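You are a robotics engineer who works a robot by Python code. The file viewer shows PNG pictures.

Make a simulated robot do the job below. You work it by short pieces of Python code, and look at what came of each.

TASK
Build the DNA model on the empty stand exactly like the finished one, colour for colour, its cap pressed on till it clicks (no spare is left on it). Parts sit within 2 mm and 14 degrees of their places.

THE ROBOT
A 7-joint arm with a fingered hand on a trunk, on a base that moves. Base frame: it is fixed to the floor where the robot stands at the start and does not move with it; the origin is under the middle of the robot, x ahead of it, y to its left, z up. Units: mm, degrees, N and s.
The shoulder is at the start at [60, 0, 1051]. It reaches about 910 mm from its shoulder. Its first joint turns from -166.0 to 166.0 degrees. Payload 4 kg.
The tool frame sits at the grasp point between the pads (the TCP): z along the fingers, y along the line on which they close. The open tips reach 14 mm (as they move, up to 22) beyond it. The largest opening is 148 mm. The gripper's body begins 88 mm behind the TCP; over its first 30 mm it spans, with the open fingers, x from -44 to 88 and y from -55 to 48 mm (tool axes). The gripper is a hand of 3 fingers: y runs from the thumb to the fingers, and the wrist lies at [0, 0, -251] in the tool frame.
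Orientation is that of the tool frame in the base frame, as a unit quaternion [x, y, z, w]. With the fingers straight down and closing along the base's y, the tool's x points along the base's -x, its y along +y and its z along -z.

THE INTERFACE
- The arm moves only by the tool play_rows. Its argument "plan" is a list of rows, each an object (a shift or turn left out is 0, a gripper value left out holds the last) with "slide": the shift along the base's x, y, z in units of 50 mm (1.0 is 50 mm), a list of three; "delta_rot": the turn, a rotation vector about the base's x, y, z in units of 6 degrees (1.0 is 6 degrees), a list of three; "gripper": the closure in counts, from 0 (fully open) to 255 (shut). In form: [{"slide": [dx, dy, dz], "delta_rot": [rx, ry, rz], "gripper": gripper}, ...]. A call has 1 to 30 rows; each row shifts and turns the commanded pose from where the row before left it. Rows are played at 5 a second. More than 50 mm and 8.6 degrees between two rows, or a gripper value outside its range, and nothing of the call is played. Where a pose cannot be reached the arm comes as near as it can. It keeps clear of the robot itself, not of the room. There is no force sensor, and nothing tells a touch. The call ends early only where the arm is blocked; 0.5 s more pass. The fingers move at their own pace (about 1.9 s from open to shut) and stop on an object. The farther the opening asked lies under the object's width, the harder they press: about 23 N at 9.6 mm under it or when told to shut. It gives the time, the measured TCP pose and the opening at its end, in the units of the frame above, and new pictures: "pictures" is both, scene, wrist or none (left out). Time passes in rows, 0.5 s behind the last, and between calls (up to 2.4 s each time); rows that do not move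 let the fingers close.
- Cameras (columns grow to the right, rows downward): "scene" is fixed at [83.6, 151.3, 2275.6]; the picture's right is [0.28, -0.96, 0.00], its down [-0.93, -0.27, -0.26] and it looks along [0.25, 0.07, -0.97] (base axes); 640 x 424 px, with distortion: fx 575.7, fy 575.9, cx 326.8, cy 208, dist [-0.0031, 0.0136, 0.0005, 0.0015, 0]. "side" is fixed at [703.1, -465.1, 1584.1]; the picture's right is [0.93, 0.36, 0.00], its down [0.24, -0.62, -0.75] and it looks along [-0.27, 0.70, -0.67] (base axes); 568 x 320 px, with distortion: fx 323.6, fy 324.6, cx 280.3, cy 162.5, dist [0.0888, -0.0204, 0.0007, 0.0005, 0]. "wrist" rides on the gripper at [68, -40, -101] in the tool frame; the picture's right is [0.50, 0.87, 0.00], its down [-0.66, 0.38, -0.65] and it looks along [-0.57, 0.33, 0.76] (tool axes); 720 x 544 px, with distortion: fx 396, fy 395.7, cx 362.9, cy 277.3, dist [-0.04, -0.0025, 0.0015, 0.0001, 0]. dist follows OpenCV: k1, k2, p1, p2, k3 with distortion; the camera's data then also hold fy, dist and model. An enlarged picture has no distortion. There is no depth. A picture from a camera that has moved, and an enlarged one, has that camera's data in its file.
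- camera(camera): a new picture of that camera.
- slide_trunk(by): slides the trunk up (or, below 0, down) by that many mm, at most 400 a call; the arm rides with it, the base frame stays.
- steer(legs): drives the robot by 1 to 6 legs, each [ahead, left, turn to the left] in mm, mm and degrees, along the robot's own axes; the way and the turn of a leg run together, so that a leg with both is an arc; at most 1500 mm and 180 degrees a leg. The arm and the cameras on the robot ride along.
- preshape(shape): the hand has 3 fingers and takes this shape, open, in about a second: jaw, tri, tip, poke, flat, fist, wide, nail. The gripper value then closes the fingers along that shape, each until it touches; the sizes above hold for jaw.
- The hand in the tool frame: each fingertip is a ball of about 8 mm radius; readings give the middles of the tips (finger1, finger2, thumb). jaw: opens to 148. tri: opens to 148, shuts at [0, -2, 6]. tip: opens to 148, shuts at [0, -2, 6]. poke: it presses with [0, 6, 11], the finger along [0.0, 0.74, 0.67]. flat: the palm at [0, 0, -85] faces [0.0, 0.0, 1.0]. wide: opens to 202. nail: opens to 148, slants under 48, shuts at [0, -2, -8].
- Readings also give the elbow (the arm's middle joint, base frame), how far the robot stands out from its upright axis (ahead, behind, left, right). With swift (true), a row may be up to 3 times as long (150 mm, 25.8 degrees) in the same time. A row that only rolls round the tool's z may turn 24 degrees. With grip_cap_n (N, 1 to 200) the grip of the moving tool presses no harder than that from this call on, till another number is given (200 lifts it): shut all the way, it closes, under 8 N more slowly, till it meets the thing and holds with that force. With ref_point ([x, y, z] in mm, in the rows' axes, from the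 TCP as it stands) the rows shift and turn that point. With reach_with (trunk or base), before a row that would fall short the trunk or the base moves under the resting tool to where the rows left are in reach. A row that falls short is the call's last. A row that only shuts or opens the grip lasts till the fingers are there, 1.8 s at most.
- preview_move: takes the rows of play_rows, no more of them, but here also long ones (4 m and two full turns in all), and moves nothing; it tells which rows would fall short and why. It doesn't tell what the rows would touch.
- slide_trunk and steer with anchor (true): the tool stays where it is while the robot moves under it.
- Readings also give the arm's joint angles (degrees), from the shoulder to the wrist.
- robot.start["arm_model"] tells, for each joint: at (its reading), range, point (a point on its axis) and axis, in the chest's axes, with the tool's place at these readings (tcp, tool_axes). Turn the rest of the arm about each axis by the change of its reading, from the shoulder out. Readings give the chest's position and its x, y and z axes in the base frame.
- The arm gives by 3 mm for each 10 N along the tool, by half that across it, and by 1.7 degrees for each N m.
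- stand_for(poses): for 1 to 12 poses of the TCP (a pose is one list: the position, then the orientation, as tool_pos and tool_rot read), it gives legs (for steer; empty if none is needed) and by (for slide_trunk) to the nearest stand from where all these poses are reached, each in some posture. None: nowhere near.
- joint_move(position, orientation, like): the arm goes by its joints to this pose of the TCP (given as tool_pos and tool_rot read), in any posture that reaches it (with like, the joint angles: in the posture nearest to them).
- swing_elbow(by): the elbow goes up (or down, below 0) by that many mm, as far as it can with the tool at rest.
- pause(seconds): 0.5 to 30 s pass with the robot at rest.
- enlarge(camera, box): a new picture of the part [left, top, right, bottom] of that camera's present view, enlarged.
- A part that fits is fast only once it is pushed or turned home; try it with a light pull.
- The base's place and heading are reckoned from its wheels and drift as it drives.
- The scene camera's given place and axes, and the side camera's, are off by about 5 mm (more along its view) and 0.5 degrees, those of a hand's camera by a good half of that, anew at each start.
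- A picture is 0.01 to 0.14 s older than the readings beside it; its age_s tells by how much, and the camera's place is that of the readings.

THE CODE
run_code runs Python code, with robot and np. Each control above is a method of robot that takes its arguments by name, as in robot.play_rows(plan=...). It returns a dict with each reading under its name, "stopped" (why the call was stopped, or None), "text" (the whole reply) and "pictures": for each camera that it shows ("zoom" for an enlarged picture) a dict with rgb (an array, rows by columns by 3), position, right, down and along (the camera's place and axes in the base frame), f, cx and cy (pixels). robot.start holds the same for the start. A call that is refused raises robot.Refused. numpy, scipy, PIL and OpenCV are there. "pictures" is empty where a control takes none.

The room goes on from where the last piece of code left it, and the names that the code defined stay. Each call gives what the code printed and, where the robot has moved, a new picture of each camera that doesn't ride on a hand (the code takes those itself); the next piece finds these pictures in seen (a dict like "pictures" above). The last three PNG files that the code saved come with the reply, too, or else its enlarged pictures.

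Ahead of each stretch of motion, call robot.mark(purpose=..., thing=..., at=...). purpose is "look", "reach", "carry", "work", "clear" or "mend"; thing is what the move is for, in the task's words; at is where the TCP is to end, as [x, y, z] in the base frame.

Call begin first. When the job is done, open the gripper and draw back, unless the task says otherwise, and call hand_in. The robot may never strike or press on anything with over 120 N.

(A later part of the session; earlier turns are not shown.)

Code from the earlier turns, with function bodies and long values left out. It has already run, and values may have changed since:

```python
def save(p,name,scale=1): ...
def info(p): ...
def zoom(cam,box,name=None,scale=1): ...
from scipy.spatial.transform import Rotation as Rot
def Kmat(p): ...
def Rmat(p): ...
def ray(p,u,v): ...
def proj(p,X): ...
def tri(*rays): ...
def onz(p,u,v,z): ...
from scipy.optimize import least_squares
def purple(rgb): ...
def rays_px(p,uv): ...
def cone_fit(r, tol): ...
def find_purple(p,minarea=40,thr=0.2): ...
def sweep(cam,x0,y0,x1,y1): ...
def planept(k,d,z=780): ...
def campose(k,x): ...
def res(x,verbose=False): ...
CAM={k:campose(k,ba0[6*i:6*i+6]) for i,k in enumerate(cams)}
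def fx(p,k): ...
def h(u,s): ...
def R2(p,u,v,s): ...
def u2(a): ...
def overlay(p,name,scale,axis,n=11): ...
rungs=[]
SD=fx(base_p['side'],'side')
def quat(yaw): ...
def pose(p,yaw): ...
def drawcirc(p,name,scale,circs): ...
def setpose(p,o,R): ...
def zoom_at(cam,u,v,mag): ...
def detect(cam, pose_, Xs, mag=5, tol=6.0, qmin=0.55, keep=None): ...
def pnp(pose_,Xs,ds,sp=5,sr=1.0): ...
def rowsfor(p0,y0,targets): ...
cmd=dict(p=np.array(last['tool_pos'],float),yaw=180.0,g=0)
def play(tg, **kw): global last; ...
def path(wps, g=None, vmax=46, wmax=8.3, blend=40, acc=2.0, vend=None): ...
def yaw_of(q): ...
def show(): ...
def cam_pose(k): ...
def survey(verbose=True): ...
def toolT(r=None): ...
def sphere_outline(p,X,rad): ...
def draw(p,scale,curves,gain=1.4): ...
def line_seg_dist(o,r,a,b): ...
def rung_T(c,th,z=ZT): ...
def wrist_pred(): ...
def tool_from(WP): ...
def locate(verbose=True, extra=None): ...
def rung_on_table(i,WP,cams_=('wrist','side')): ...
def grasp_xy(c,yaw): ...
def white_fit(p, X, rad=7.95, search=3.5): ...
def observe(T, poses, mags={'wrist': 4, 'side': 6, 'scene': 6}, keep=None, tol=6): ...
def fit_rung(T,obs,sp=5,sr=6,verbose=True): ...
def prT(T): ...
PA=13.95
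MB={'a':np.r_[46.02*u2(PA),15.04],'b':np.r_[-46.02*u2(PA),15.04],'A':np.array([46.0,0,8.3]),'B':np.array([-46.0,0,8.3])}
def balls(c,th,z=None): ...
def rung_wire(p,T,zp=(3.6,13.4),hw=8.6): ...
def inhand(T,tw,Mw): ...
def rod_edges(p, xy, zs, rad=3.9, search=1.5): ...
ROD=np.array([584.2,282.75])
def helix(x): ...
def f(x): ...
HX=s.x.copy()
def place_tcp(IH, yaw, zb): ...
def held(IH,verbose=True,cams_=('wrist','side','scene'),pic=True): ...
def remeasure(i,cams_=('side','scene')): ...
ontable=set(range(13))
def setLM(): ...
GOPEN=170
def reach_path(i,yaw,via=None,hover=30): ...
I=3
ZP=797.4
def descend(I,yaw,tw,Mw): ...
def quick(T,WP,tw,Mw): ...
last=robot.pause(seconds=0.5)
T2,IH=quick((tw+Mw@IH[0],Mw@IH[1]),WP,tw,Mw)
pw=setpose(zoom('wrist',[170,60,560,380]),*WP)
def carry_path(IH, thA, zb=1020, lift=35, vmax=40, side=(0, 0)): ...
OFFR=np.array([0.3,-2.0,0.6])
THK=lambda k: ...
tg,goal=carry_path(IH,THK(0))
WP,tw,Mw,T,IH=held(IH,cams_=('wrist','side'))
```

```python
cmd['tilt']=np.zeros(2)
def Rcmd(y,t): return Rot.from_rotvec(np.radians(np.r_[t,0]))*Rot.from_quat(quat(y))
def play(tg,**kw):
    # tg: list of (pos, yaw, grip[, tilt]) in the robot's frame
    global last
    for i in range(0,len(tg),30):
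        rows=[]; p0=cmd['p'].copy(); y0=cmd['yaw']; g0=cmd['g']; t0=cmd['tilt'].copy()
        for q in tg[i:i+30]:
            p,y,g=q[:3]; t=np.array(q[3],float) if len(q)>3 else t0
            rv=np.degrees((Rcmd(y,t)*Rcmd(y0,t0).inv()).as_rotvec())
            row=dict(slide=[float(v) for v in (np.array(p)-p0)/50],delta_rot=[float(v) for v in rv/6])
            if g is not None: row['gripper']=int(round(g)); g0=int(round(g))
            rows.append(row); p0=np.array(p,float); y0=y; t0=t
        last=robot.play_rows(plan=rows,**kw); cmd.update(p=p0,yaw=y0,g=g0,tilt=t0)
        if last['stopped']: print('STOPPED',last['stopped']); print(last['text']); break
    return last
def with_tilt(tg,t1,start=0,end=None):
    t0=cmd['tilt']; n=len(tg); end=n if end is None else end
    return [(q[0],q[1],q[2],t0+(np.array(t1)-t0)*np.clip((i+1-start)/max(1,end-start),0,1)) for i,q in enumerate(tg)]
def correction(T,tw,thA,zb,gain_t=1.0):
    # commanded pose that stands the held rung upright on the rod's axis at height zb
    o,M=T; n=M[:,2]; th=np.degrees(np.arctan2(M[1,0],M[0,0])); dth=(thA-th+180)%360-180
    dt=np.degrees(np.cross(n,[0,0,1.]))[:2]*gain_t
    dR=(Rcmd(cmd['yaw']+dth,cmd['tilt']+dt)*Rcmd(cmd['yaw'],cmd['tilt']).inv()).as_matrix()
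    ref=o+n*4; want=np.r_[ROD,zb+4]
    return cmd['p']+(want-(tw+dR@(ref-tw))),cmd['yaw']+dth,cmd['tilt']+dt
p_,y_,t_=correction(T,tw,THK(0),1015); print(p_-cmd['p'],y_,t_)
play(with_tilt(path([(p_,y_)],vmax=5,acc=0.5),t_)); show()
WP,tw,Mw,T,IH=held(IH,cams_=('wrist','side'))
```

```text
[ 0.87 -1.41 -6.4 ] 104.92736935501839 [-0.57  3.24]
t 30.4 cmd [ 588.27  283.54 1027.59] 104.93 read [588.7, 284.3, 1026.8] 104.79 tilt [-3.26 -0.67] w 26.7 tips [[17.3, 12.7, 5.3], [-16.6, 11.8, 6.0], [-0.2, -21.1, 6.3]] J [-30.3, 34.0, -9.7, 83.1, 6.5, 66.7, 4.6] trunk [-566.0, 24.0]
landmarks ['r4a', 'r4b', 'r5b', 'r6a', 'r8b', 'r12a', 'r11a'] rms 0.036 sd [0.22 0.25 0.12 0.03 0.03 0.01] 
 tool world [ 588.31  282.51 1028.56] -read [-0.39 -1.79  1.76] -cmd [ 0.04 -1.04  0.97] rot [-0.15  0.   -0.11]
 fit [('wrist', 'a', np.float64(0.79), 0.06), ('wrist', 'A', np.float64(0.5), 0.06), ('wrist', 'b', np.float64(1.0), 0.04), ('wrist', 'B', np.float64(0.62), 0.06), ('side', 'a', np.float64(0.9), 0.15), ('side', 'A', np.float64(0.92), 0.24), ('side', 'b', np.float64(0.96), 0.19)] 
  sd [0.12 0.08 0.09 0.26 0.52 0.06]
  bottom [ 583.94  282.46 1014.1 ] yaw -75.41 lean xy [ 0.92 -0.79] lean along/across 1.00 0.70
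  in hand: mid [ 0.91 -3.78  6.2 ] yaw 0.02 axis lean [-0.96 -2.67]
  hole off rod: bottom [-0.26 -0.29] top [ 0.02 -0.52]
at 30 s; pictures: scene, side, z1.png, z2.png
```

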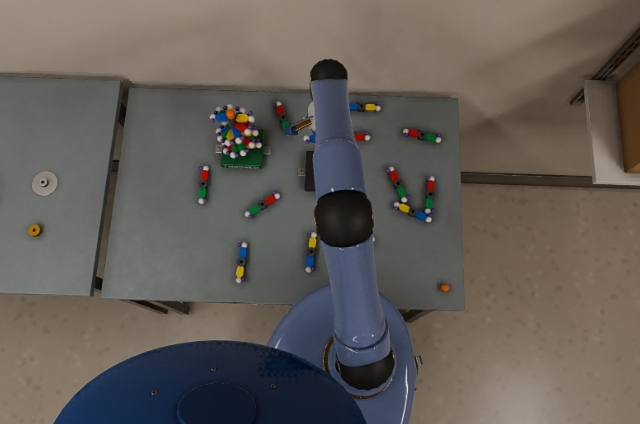

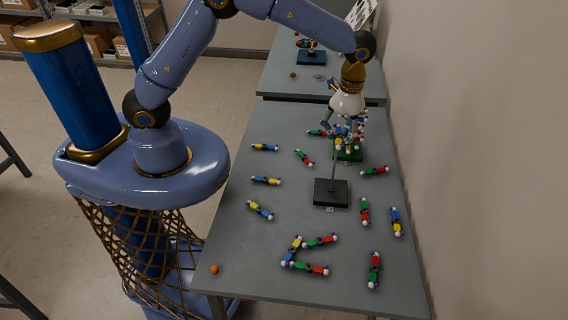

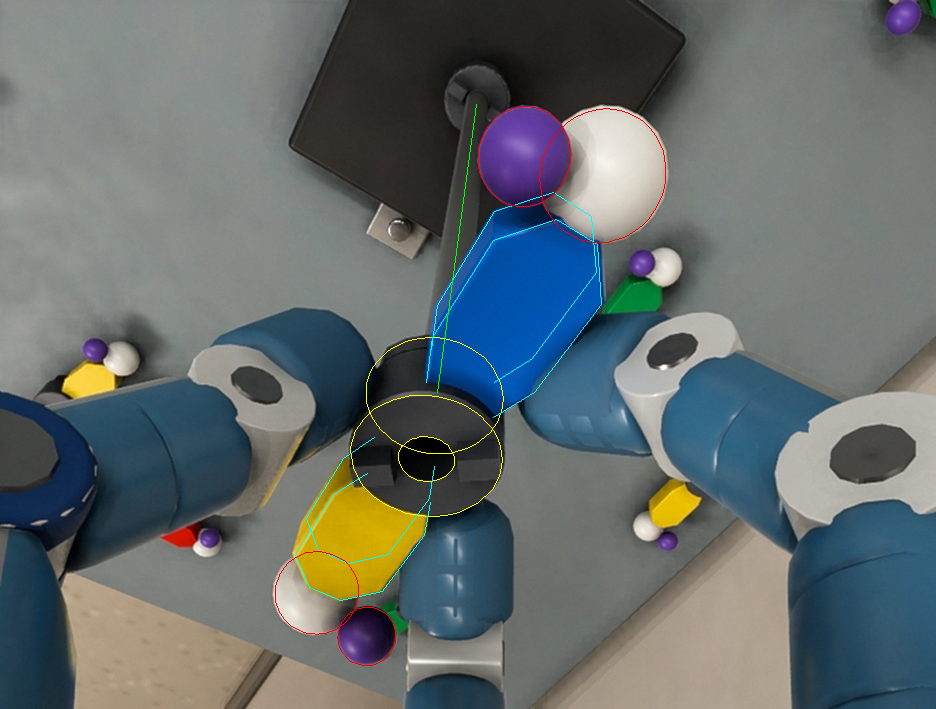

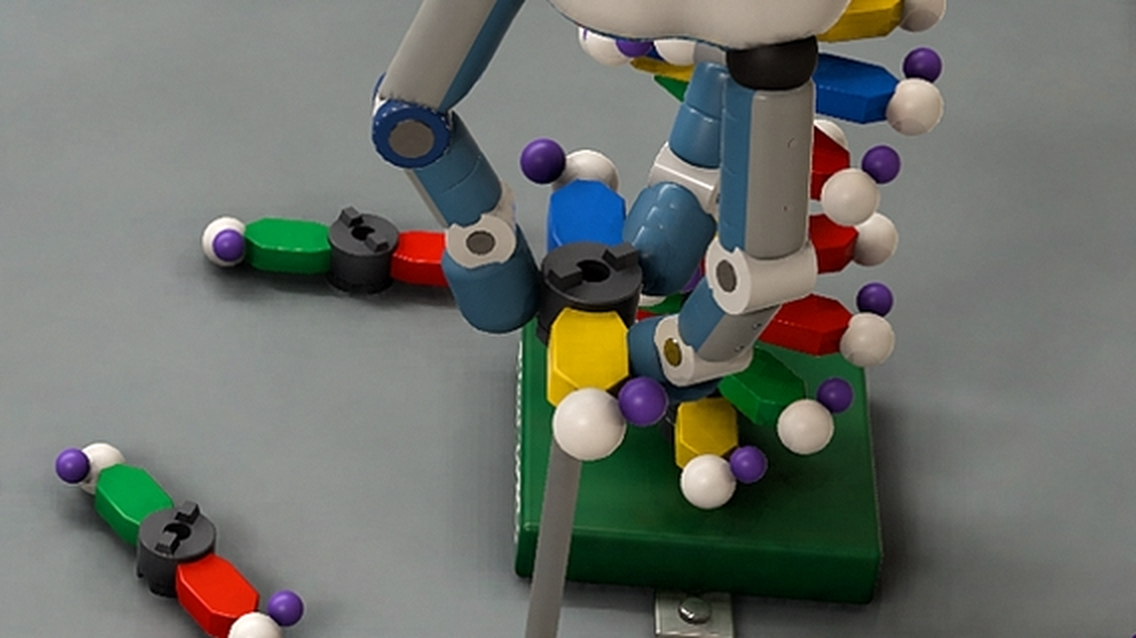

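```python
play(path([(cmd['p']+[0.2,0.3,-24],cmd['yaw'])],vmax=5,acc=0.5)); show()
WP,tw,Mw,T,IH=held(IH,cams_=('wrist','side'))
```

```text
t 31.9 cmd [ 588.47  283.84 1003.59] 104.93 read [589.8, 284.3, 1003.3] 104.79 tilt [-3.26 -0.67] w 26.7 tips [[17.3, 12.7, 5.3], [-16.6, 11.8, 6.0], [-0.2, -21.1, 6.3]] J [-31.5, 35.7, -11.3, 84.8, 7.9, 63.5, 3.6] trunk [-566.0, 24.0]
landmarks ['r4b', 'r5b', 'r6a', 'r6b', 'r8b', 'r12a', 'r11a'] rms 0.030 sd [0.24 0.28 0.17 0.04 0.03 0.02] 
 tool world [ 588.39  283.06 1004.46] -read [-1.41 -1.24  1.16] -cmd [-0.08 -0.78  0.87] rot [-0.13  0.01 -0.12]
 fit [('wrist', 'a', np.float64(0.76), 0.05), ('wrist', 'A', np.float64(0.51), 0.04), ('wrist', 'b', np.float64(0.99), 0.04), ('wrist', 'B', np.float64(0.6), 0.09), ('side', 'a', np.float64(0.88), 0.15), ('side', 'A', np.float64(0.89), 0.12), ('side', 'b', np.float64(0.53), 0.26)] 
  sd [0.13 0.09 0.11 0.26 0.51 0.05]
  bottom [584.59 282.54 991.53] yaw -75.67 lean xy [-3.19  2.35] lean along/across -3.06 -2.51
  in hand: mid [ 0.91 -3.91  4.69] yaw 0.52 axis lean [ 3.14 -5.85]
  hole off rod: bottom [ 0.39 -0.21] top [-0.56  0.49]
at 32 s; pictures: scene, side, z1.png, z2.png
```

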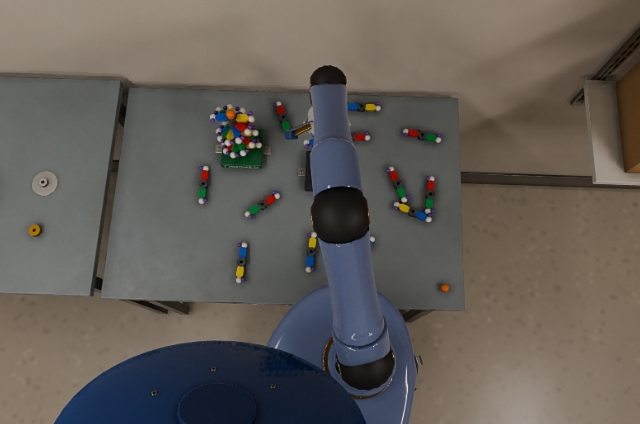

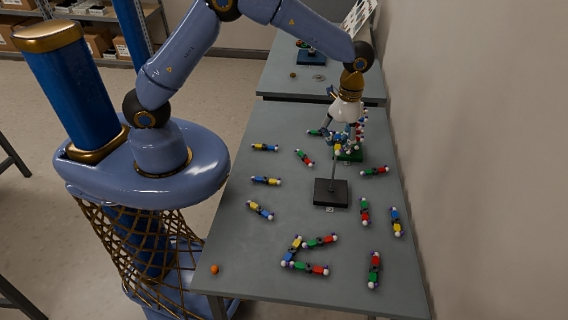

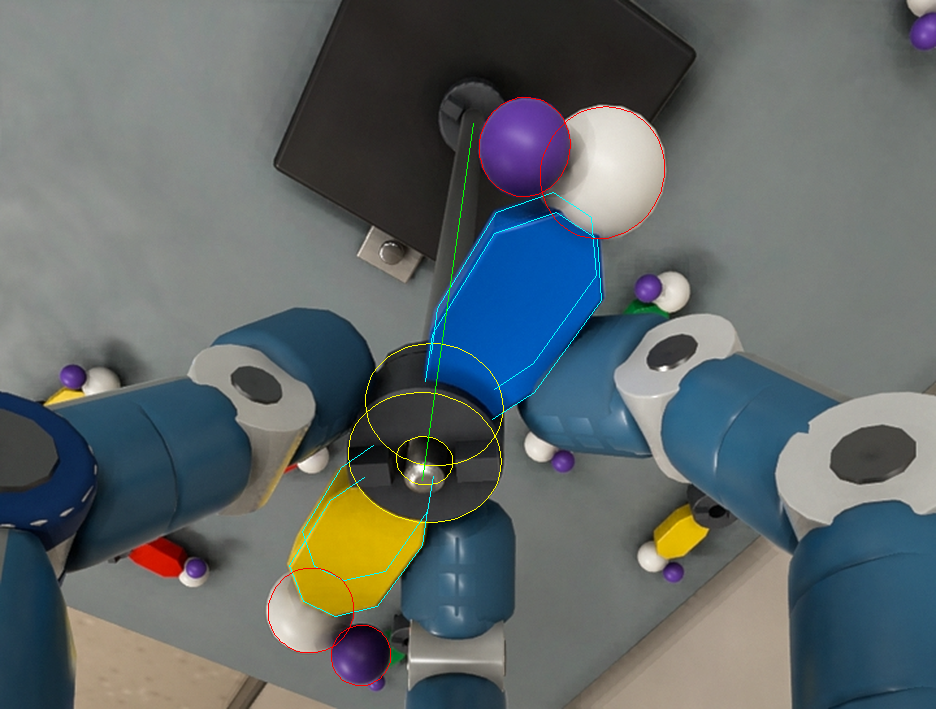

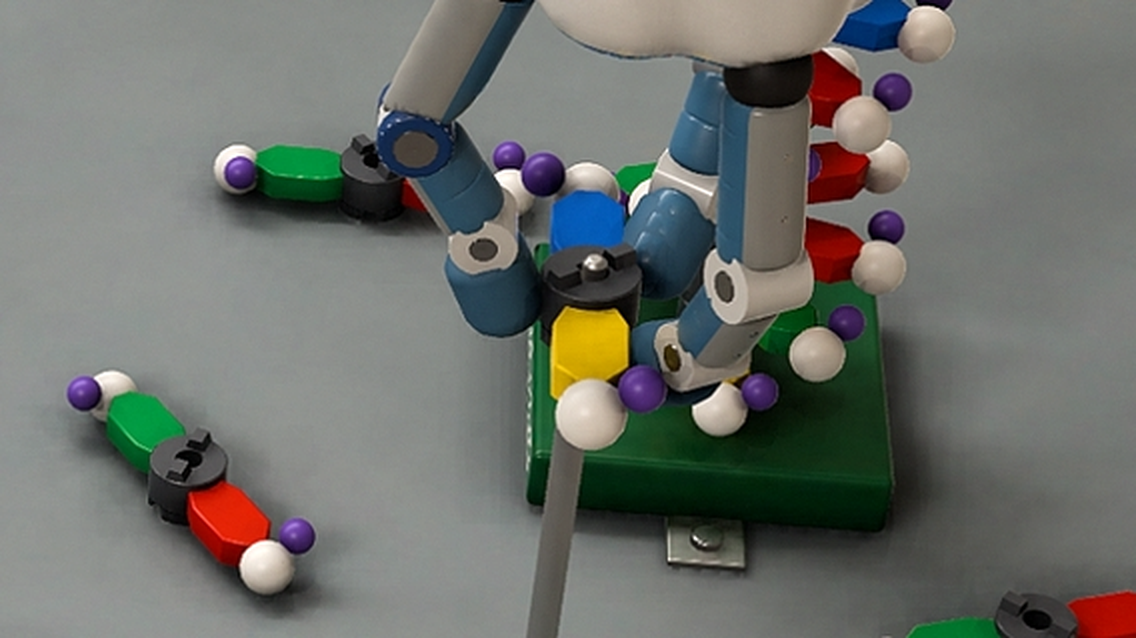

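```python
play(path([(cmd['p']+[0,0,935-tw[2]],cmd['yaw'])],vmax=12,acc=1.0)); show()
WP,tw,Mw,T,IH=held(IH,cams_=('wrist','side'))
```

```text
t 33.8 cmd [588.47 283.84 934.13] 104.93 read [589.7, 283.9, 934.0] 104.79 tilt [-3.26 -0.67] w 26.9 tips [[17.3, 12.0, 5.6], [-16.6, 11.8, 6.0], [-0.2, -21.1, 6.3]] J [-30.7, 41.4, -10.0, 88.1, 8.8, 54.6, 2.8] trunk [-566.0, 24.0]
landmarks ['r4b', 'r5b', 'r6b', 'r8b', 'r10a', 'r11a'] rms 0.051 sd [0.22 0.24 0.15 0.04 0.03 0.02] 
 tool world [588.36 282.9  936.25] -read [-1.34 -1.    2.25] -cmd [-0.11 -0.95  2.12] rot [-0.13  0.02 -0.12]
 fit [('wrist', 'a', np.float64(0.6), 0.1), ('wrist', 'A', np.float64(0.5), 0.02), ('wrist', 'b', np.float64(0.99), 0.02), ('wrist', 'B', np.float64(0.62), 0.05), ('side', 'a', np.float64(0.76), 0.06), ('side', 'A', np.float64(0.62), 0.24), ('side', 'b', np.float64(0.89), 0.16)] 
  sd [0.12 0.08 0.08 0.26 0.51 0.07]
  bottom [584.6  282.37 923.03] yaw -75.68 lean xy [-2.14  1.92] lean along/across -2.39 -1.59
  in hand: mid [ 0.8  -3.72  4.96] yaw 0.50 axis lean [ 2.46 -4.95]
  hole off rod: bottom [ 0.4  -0.38] top [-0.24  0.19]
at 34 s; pictures: scene, side, z1.png, z2.png
```

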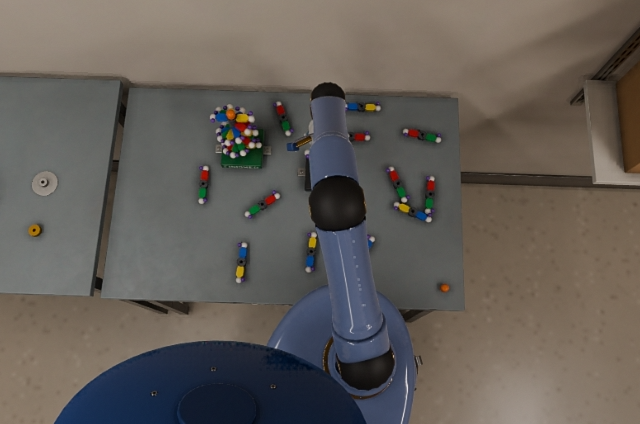

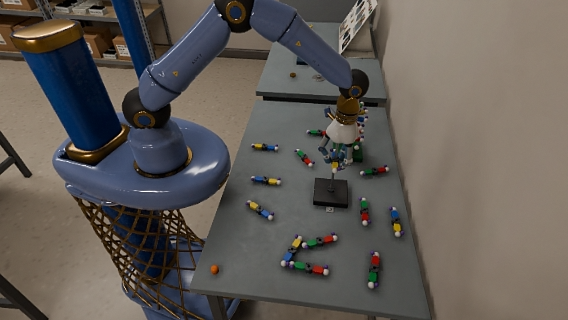

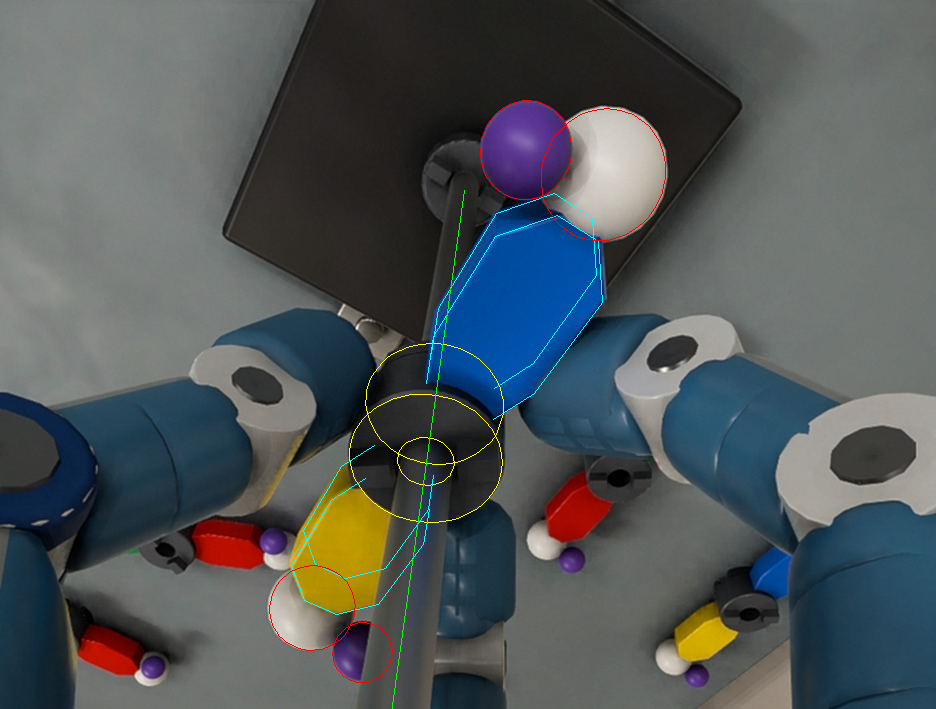

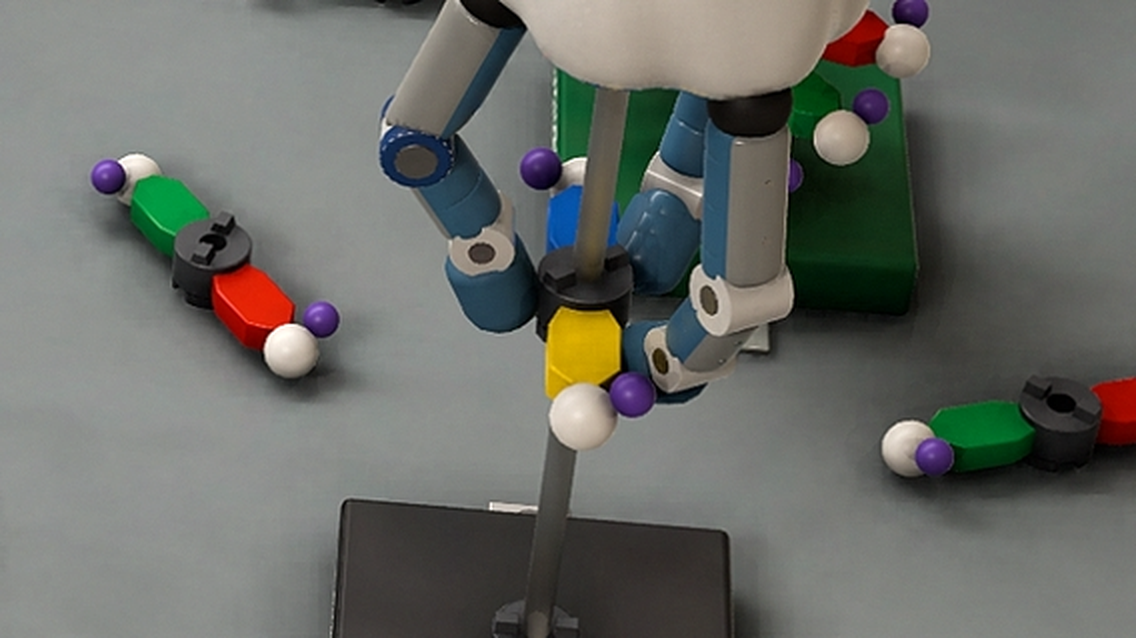

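```python
robot.mark(purpose='clear',thing='yellow-blue rung at level 1',at=[float(v) for v in cmd['p']])
play([(cmd['p'],cmd['yaw'],GOPEN)]); show()
SEAT=lambda k: HX[4]+17.02*k
def seated(k,WP=None,cams_=('wrist','side'),th=None,pic=True):
    T0=rung_T(ROD,THK(k) if th is None else th,SEAT(k))
    ob=observe(T0,{c:(WP if c=='wrist' else CAM[c]) for c in cams_},tol=10); T=fit_rung(T0,ob)
    th=np.degrees(np.arctan2(T[1][1,0],T[1][0,0])); print('  level',k+1,'off',T[0]-T0[0],'angle off %.2f'%((th-THK(k)+180)%360-180))
    if pic:
        u,v=proj(SD,T0[0])[0]; ps=fx(zoom_at('side',u,v,7),'side'); draw(ps,2,rung_wire(ps,T0)[-4:]).save('z2.png')
        if WP is not None: pw=setpose(zoom('wrist',[170,0,560,340]),*WP); draw(pw,1.3,rung_wire(pw,T0)[-4:]).save('z1.png')
    return T
Ts=seated(0,WP)
```

```text
t 35.1 cmd [588.47 283.84 934.13] 104.93 read [589.8, 284.1, 933.7] 104.79 tilt [-3.26 -0.67] w 49.4 tips [[26.3, 16.3, 6.3], [-28.0, 17.9, 6.5], [0.3, -33.1, 5.6]] J [-30.7, 41.4, -10.0, 88.1, 8.8, 54.5, 2.8] trunk [-566.0, 24.0]
 fit [('wrist', 'b', np.float64(1.0), 0.03), ('wrist', 'B', np.float64(0.66), 0.03), ('side', 'a', np.float64(0.92), 0.08), ('side', 'A', np.float64(0.92), 0.13), ('side', 'b', np.float64(1.0), 0.03), ('side', 'B', np.float64(0.37), 0.09)] 
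  sd [0.14 0.13 0.11 0.39 0.63 0.09]
  bottom [584.16 282.79 814.48] yaw -64.15 lean xy [-0.05 -0.72] lean along/across 0.63 -0.36
  level 1 off [-0.04  0.04  3.35] angle off 11.55
at 35 s; pictures: scene, side, z2.png, z1.png
```

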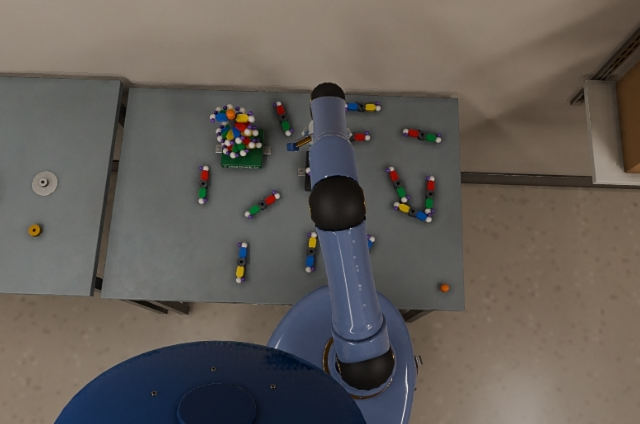

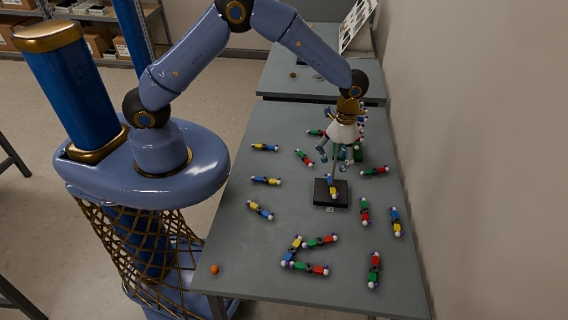

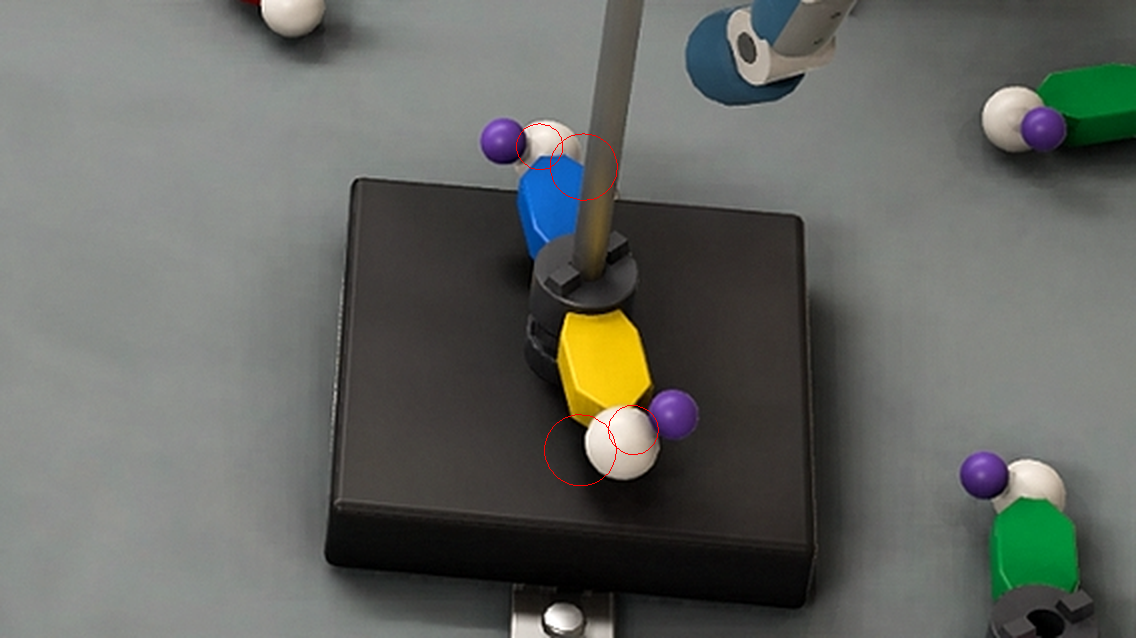

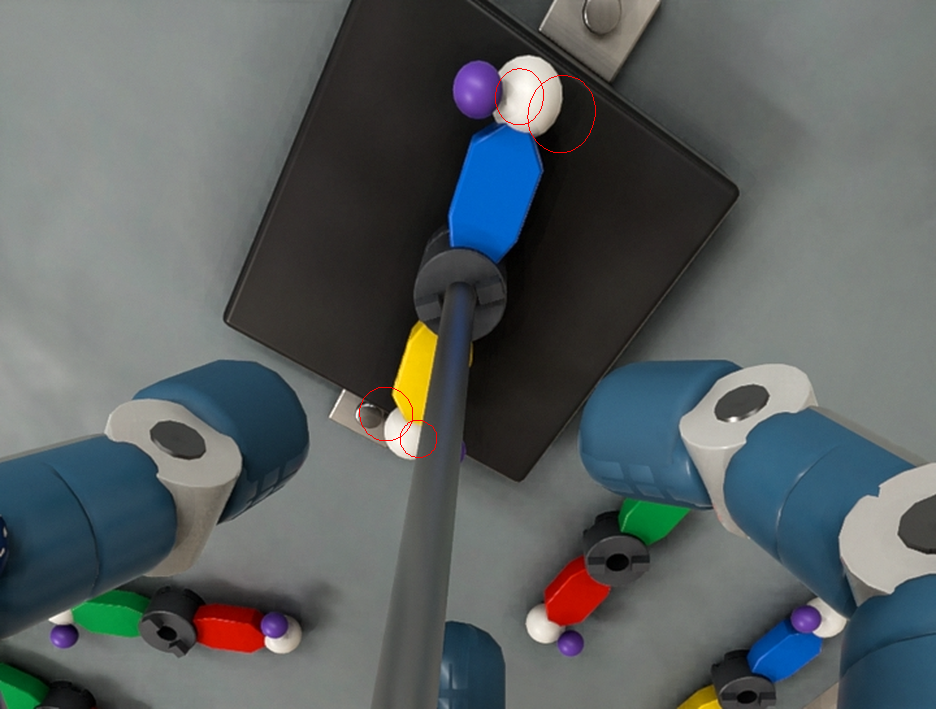

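```python
F1=np.array([71.2,40.8,6.1])
def nudge_pose(k,th_end,yaw,gap=0,zc=16.3):
    # TCP (world) with finger1 touching the purple ball (from the anticlockwise side) of the rung end that points to th_end
    a=th_end+PA; P=ROD+46.02*u2(a)+(13.7+gap)*u2(a+90)
    return np.r_[P,SEAT(k)+zc]-Rot.from_quat(quat(yaw)).as_matrix()@F1
OFFR=np.array([0.0,-1.0,1.2])
yaw=105.0; st=nudge_pose(0,-64.15,yaw,gap=5)-OFFR; en=nudge_pose(0,-75.2,yaw)-OFFR; print(st,en)
robot.mark(purpose='mend',thing='yellow-blue rung at level 1, turn it onto the ridge',at=[float(v) for v in en])
p0=cmd['p'].copy()
tg=path([(p0+np.r_[62*u2(-48),16],yaw),(st+[0,0,85],yaw),(st,yaw)],g=0,blend=[25,35],vmax=32)
tg=with_tilt(tg,[0,0],end=4)
for q in tg: d=ROD-q[0][:2]; print(q[0],round(np.linalg.norm(d)),round(np.degrees(np.arctan2(d[1],d[0]))))
play(tg,grip_cap_n=200); show()
WP,tw,Mw,ds,L=locate()
Ts=seated(0,WP,th=-64.15,pic=False)
tip=tw+Mw@np.array(last['fingertips'][0]); print('tip',tip,'gap',np.linalg.norm(tip-(Ts[0]+Ts[1]@MB['a']))-13.5)
w=robot.camera(camera='wrist')['pictures']['wrist']; save(w,'z1.png')
u,v=proj(SD,tip)[0]; ps=fx(zoom_at('side',u,v,5),'side'); draw(ps,2,[]).save('z2.png')
```

```text
[607.04 181.03 832.33] [597.36 170.66 832.33]
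[595.97 275.51 937.02] 14 148
[610.97 258.85 942.81] 36 138
[624.3  234.21 945.08] 63 130
[618.29 208.88 933.41] 81 115
[610.3  189.11 914.3 ] 97 106
[607.1  181.17 887.  ] 104 103
[607.04 181.03 858.06] 104 103
[607.04 181.03 839.83] 104 103
[607.04 181.03 832.33] 104 103
t 37.4 cmd [607.04 181.03 832.33] 105.0 read [606.3, 180.6, 833.0] 105.11 tilt [-0.02  0.16] w 146.4 tips [[71.2, 40.7, 5.8], [-70.8, 41.3, 6.1], [-0.2, -81.8, 5.9]] J [-17.9, 48.9, -7.8, 96.2, 10.4, 35.8, -10.8] trunk [-566.0, 24.0]
landmarks ['r6a', 'r6b', 'r9a', 'r10a', 'r10b', 'r11a'] rms 0.047 sd [0.19 0.23 0.15 0.05 0.05 0.04] 
 tool world [605.82 180.16 833.09] -read [-0.48 -0.44  0.09] -cmd [-1.22 -0.87  0.76] rot [-0.01  0.22 -0.09]
 fit [('wrist', 'a', np.float64(1.0), 0.02), ('wrist', 'A', np.float64(0.69), 0.04), ('side', 'A', np.float64(0.46), 0.07)] 
  sd [2.05 0.36 3.17 4.32 5.58 2.6 ]
  bottom [584.96 282.6  813.57] yaw -65.27 lean xy [0.01 1.6 ] lean along/across -1.45 0.67
  level 1 off [ 0.76 -0.15  2.44] angle off 10.43
tip [626.64 259.49 827.42] gap 4.542456782654618
at 37 s; pictures: scene, side, z1.png, z2.png
```

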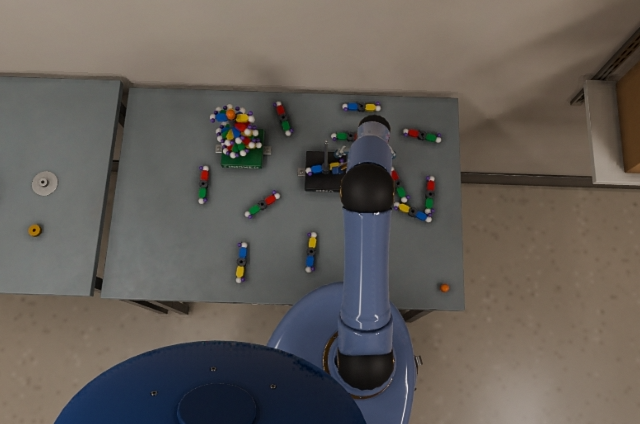

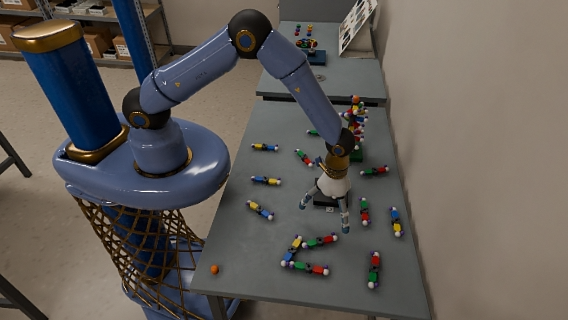

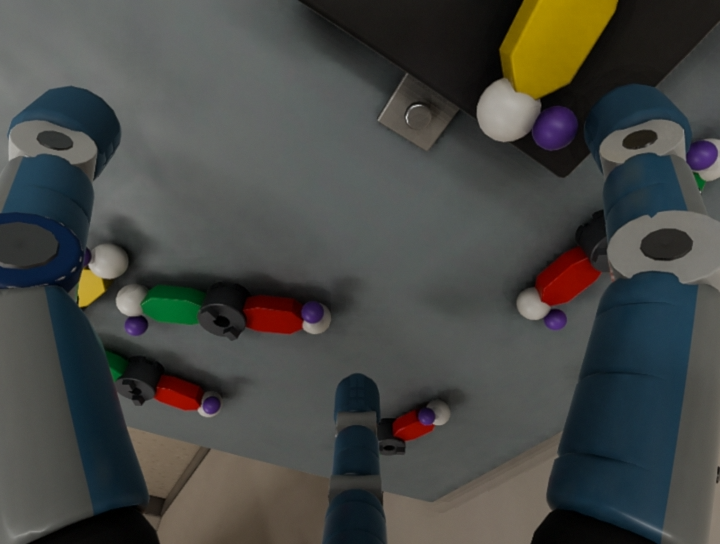

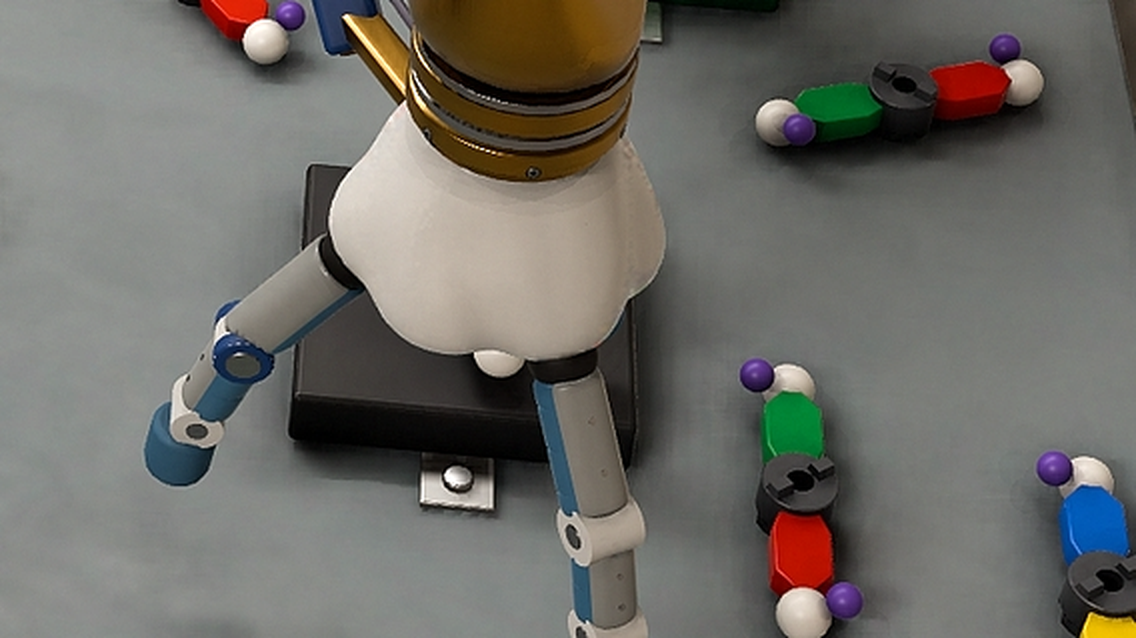

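```python
def on_rod(k,poses,th=None,dz=0,tol=10):
    T0=rung_T(ROD,THK(k) if th is None else th,SEAT(k)+dz); ob=observe(T0,poses,tol=tol)
    def f(x):
        o,M=rung_T(ROD,THK(k)+x[0],SEAT(k)+x[1]); M=Rot.from_rotvec(np.radians([x[2],x[3],0])).as_matrix()@M; o=o+[x[4],x[5],0]; r=[]
        for cam,ps,kk,d in ob:
            v=ps[1]@(o+M@MB[kk]-ps[0]); D=np.linalg.norm(v); r+=list((v/D-d['c'])*D/(0.1 if kk in 'ab' else 0.18))
        return np.r_[r,x[2:4]/1.0,x[4:]/0.25]
    if not ob: print('  level',k+1,'not seen'); return None
    s=least_squares(f,np.r_[0 if th is None else th-THK(k),dz,0,0,0,0.],loss='soft_l1'); sd=np.sqrt(np.diag(np.linalg.pinv(s.jac.T@s.jac)))
    print('  level %d: angle off %.2f (sd %.2f), height off %.2f (sd %.2f), rest'%(k+1,s.x[0],sd[0],s.x[1],sd[1]),s.x[2:],[c[:2]+kk for c,_,kk,_ in ob],'max res %.2f'%(np.abs(f(s.x)[:-4]).max()*0.1))
    return s.x[:2]
off=tw-cmd['p']; en=nudge_pose(0,-74.7,yaw)-off
play(path([(en,yaw)],vmax=3.5,acc=0.5)); show()
WP,tw,Mw,ds,L=locate()
on_rod(0,{'wrist':WP,'side':CAM['side'],'scene':CAM['scene']})
w=robot.camera(camera='wrist')['pictures']['wrist']; save(w,'z1.png')
```

```text
t 38.8 cmd [598.88 170.83 832.77] 105.0 read [599.1, 171.5, 832.9] 105.11 tilt [-0.11  0.23] w 146.4 tips [[71.2, 40.7, 5.8], [-70.8, 41.3, 6.1], [-0.2, -81.8, 5.9]] J [-16.9, 47.6, -7.6, 98.7, 10.4, 34.5, -11.9] trunk [-566.0, 24.0]
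landmarks ['r6b', 'r9a', 'r10a', 'r10b', 'r11a', 'r12a'] rms 0.048 sd [0.25 0.23 0.17 0.05 0.05 0.05] 
 tool world [598.2  170.11 834.17] -read [-0.9  -1.39  1.27] -cmd [-0.68 -0.72  1.41] rot [-0.05  0.06 -0.08]
  level 1: angle off -0.10 (sd 0.22), height off 0.25 (sd 0.49), rest [ 0.03 -0.26  0.03 -0.18] ['wra', 'wrA', 'siA', 'sca', 'scb', 'scB'] max res 0.11
at 39 s; pictures: scene, side, z1.png
```

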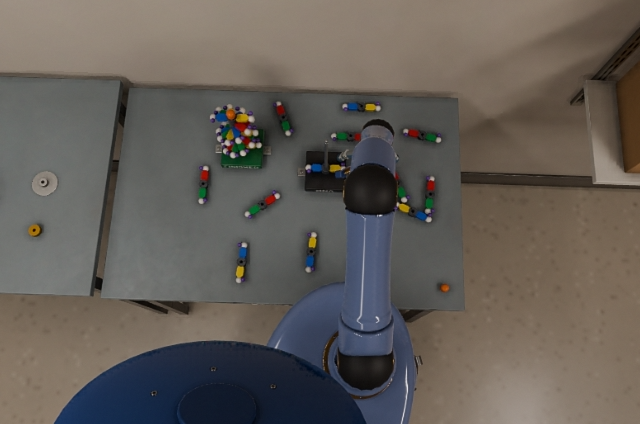

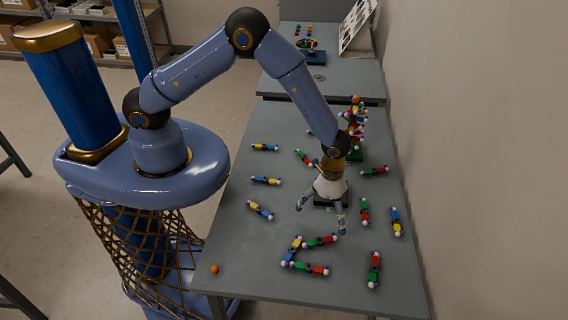

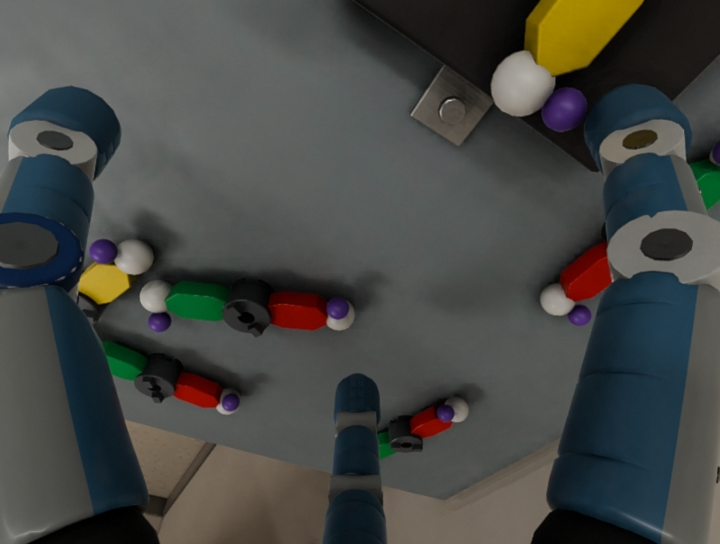

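```python
def look_pick(I):
    WP,tw,Mw,ds,L=locate()
    T0=rung_T(rungs[I]['c'],rungs[I]['th']); ob=observe(T0,{'wrist':WP,'side':CAM['side']}); T1=fit_rung(T0,ob); IH=inhand(T1,tw,Mw)
    print('  moved by',T1[0]-T0[0],'n',len(ob))
    w=robot.camera(camera='wrist')['pictures']['wrist']; save(w,'z1.png')
    return WP,tw,Mw,T1,IH
I=9; yaw=rungs[I]['th']; OFF=np.array([-0.2,-1.2,1.2])
goal=np.r_[grasp_xy(rungs[I]['c'],yaw),ZP+27]-OFF; p0=cmd['p'].copy()
robot.mark(purpose='reach',thing='red-green rung for level 2',at=[float(goal[0]),float(goal[1]),ZP])
tg=path([(p0+[32,6,22],103),(goal+[-10,8,30],yaw+1),(goal,yaw)],blend=[18,25],g=GOPEN)
tg=[(q[0],q[1],0 if i<2 else GOPEN) for i,q in enumerate(tg)]
print(len(tg),robot.preview_move(plan=rowsfor(cmd['p'],cmd['yaw'],[(q[0],q[1]) for q in tg]+[(goal-[0,0,28],yaw)]))['text'])
play(tg); show()
WP,tw,Mw,T1,IH=look_pick(I)
on_rod(0,{'side':CAM['side'],'scene':CAM['scene']})
```

```text
7 every row is in reach
fingertips at the last pose, as now bent (base frame): [[805.0, 129.0, 790.0], [808.0, -13.0, 790.0], [683.0, 56.0, 790.0]]
t 40.6 cmd [765.11  56.86 823.2 ] 91.03 read [764.6, 57.2, 822.5] 90.97 tilt [-0.08 -0.08] w 67.8 tips [[32.3, 19.7, 5.8], [-31.5, 18.9, 6.4], [-0.3, -46.5, 5.4]] J [-2.1, 75.1, -11.0, 41.6, 11.7, 64.2, -7.0] trunk [-566.0, 24.0]
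landmarks ['r9a', 'r9b'] rms 0.022 sd [0.27 0.26 0.39 0.13 0.11 0.07] 
 tool world [764.69  55.17 823.55] -read [ 0.09 -2.03  1.05] -cmd [-0.42 -1.7   0.35] rot [-0.05  0.    0.15]
 fit [('wrist', 'a', np.float64(1.0), 0.05), ('wrist', 'A', np.float64(0.62), 0.04), ('wrist', 'b', np.float64(0.79), 0.03), ('wrist', 'B', np.float64(0.58), 0.06), ('side', 'a', np.float64(0.85), 0.16), ('side', 'b', np.float64(0.96), 0.19), ('side', 'B', np.float64(0.89), 0.12)] 
  sd [0.13 0.07 0.13 0.18 0.56 0.06]
  bottom [761.3   55.61 781.25] yaw 91.09 lean xy [-0.2  -0.19] lean along/across -0.19 0.20
  in hand: mid [ 0.56 -3.35 33.8 ] yaw 0.03 axis lean [-0.32 -0.29]
  moved by [-0.    0.01  0.05] n 7
  level 1: angle off -0.05 (sd 0.07), height off -0.01 (sd 0.11), rest [ 0.11 -0.15  0.05 -0.09] ['sia', 'siA', 'sib', 'sca', 'scA', 'scb', 'scB'] max res 0.06
at 41 s; pictures: scene, side, z1.png
```

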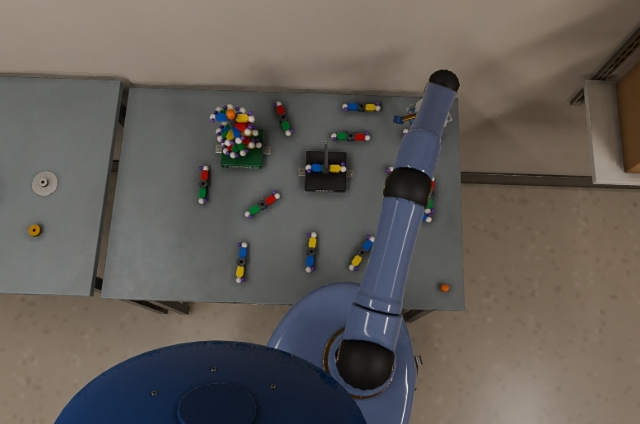

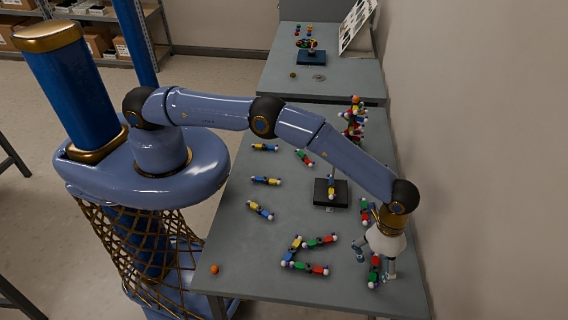

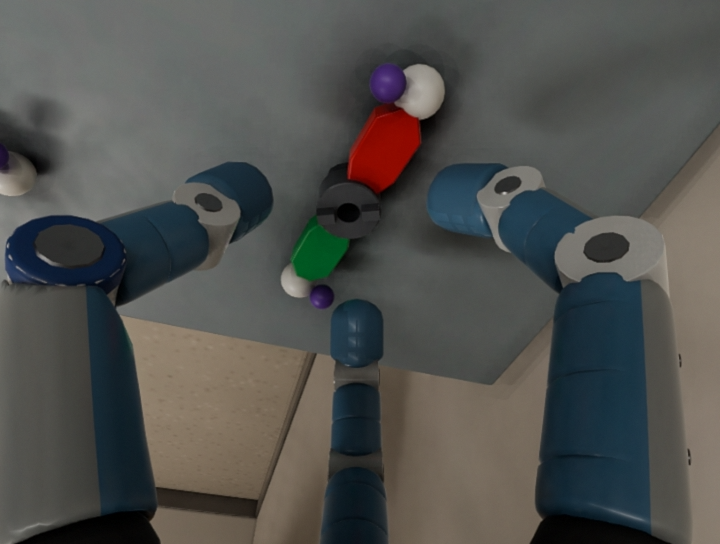

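```python
ZP=796.4
def descend(I,yaw,tw,Mw):
    goal=np.r_[grasp_xy(rungs[I]['c'],yaw),ZP]; off=tw-cmd['p']; off[2]=0.4*off[2]+0.6*0.8
    ye=(yaw-np.degrees(np.arctan2(Mw[1,0],Mw[0,0]))+180)%360-180
    return path([(goal-off,cmd['yaw']+0.7*ye)],vmax=12,acc=1.0),goal
def grip(I,yaw,tw,Mw,T1):
    tg,goal=descend(I,yaw,tw,Mw); play(tg); show()
    WP,tw,Mw,ds,L=locate(); IH=inhand(T1,tw,Mw); m=IH[0]+IH[1]@[0,0,8.5]
    if abs(m[0])>1.6 or not 5.3<m[2]<7.8 or not -5.5<m[1]<-2: print('NOT CLOSED'); return WP,tw,Mw,T1,IH
    return close(I,WP,tw,Mw,T1)
def close(I,WP,tw,Mw,T1):
    play([(cmd['p'],cmd['yaw'],255)]+[(cmd['p'],cmd['yaw'],None)]*4,grip_cap_n=3); show()
    T2,IH=quick(T1,WP,tw,Mw); ontable.discard(I); setLM()
    pw=setpose(zoom('wrist',[170,60,560,380]),*WP); draw(pw,1.2,rung_wire(pw,T2)).save('z1.png')
    return WP,tw,Mw,T2,IH
WP,tw,Mw,T2,IH=grip(I,yaw,tw,Mw,T1)
```

```text
t 42.0 cmd [765.33  57.36 795.78] 90.97 read [765.7, 56.8, 796.2] 90.97 tilt [-0.16 -0.16] w 48.8 tips [[28.1, 17.4, 5.9], [-29.0, 15.7, 6.3], [-0.9, -31.9, 5.1]] J [-1.9, 78.7, -10.7, 39.0, 11.7, 63.1, -6.7] trunk [-566.0, 24.0]
landmarks ['r9a', 'r9b'] rms 0.017 sd [0.23 0.19 0.32 0.11 0.12 0.07] 
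 tool world [765.66  55.88 796.48] -read [-0.04 -0.92  0.28] -cmd [ 0.34 -1.47  0.7 ] rot [-0.01  0.01  0.09]
  in hand: mid [-0.2  -4.37  6.74] yaw -0.02 axis lean [-0.36 -0.37]
t 44.1 cmd [765.33  57.36 795.78] 90.97 read [765.8, 57.0, 796.6] 91.21 tilt [ 0.   -0.16] w 25.6 tips [[16.9, 9.2, 5.0], [-12.1, 8.5, 6.0], [0.2, -24.7, 5.8]] J [-1.9, 78.6, -10.7, 39.1, 11.7, 63.0, -6.7] trunk [-566.0, 24.0]
  n 4  bottom [759.84  56.07 781.37] yaw 92.53 lean xy [-1.9  -0.37] lean along/across -0.29 1.91
  in hand: mid [ 0.27 -6.08  6.63] yaw -1.46 axis lean [-0.51 -2.07]
at 44 s; pictures: scene, side, z1.png
```

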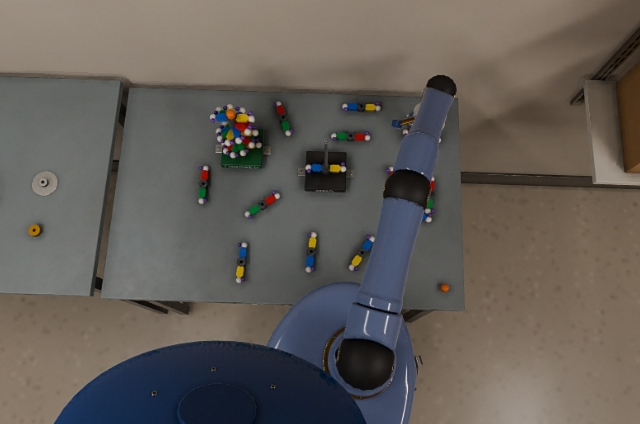

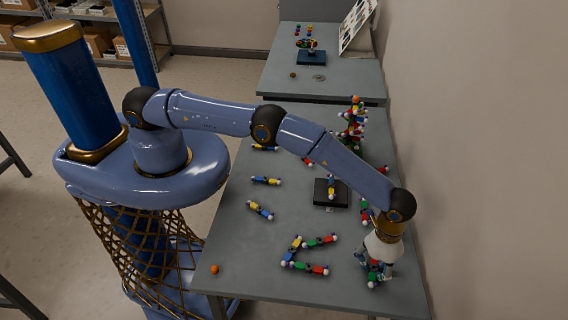

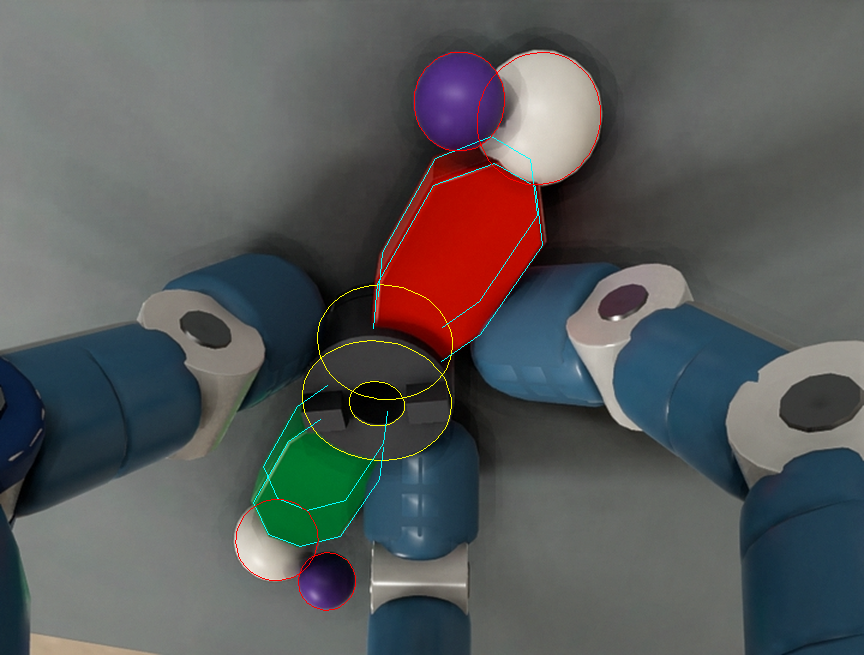

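```python
def lift_check(IH,what,d=(0,0,20)):
    robot.mark(purpose='carry',thing=what,at=[588.,284.,937.])
    play(path([(cmd['p']+d,cmd['yaw'])],vmax=12,acc=1.0)); show()
    WP=wrist_pred(); tw,Mw=tool_from(WP)
    T2,IH=quick((tw+Mw@IH[0],Mw@IH[1]),WP,tw,Mw)
    pw=setpose(zoom('wrist',[170,60,560,380]),*WP); draw(pw,1.2,rung_wire(pw,T2)).save('z1.png')
    return IH
IH=lift_check(IH,'red-green rung to level 2 on the rod')
```

```text
t 45.1 cmd [765.33  57.36 815.78] 90.97 read [765.9, 57.3, 815.0] 91.21 tilt [ 0.   -0.16] w 25.0 tips [[16.2, 9.8, 5.2], [-11.4, 7.8, 6.5], [0.2, -24.7, 5.8]] J [-2.1, 76.1, -10.8, 40.8, 11.5, 63.8, -6.8] trunk [-566.0, 24.0]
  n 4  bottom [760.3   55.25 799.91] yaw 92.90 lean xy [-1.96  0.32] lean along/across 0.42 1.94
  in hand: mid [ 0.44 -6.18  6.6 ] yaw -1.69 axis lean [ 0.2  -1.96]
at 45 s; pictures: scene, side, z1.png
```

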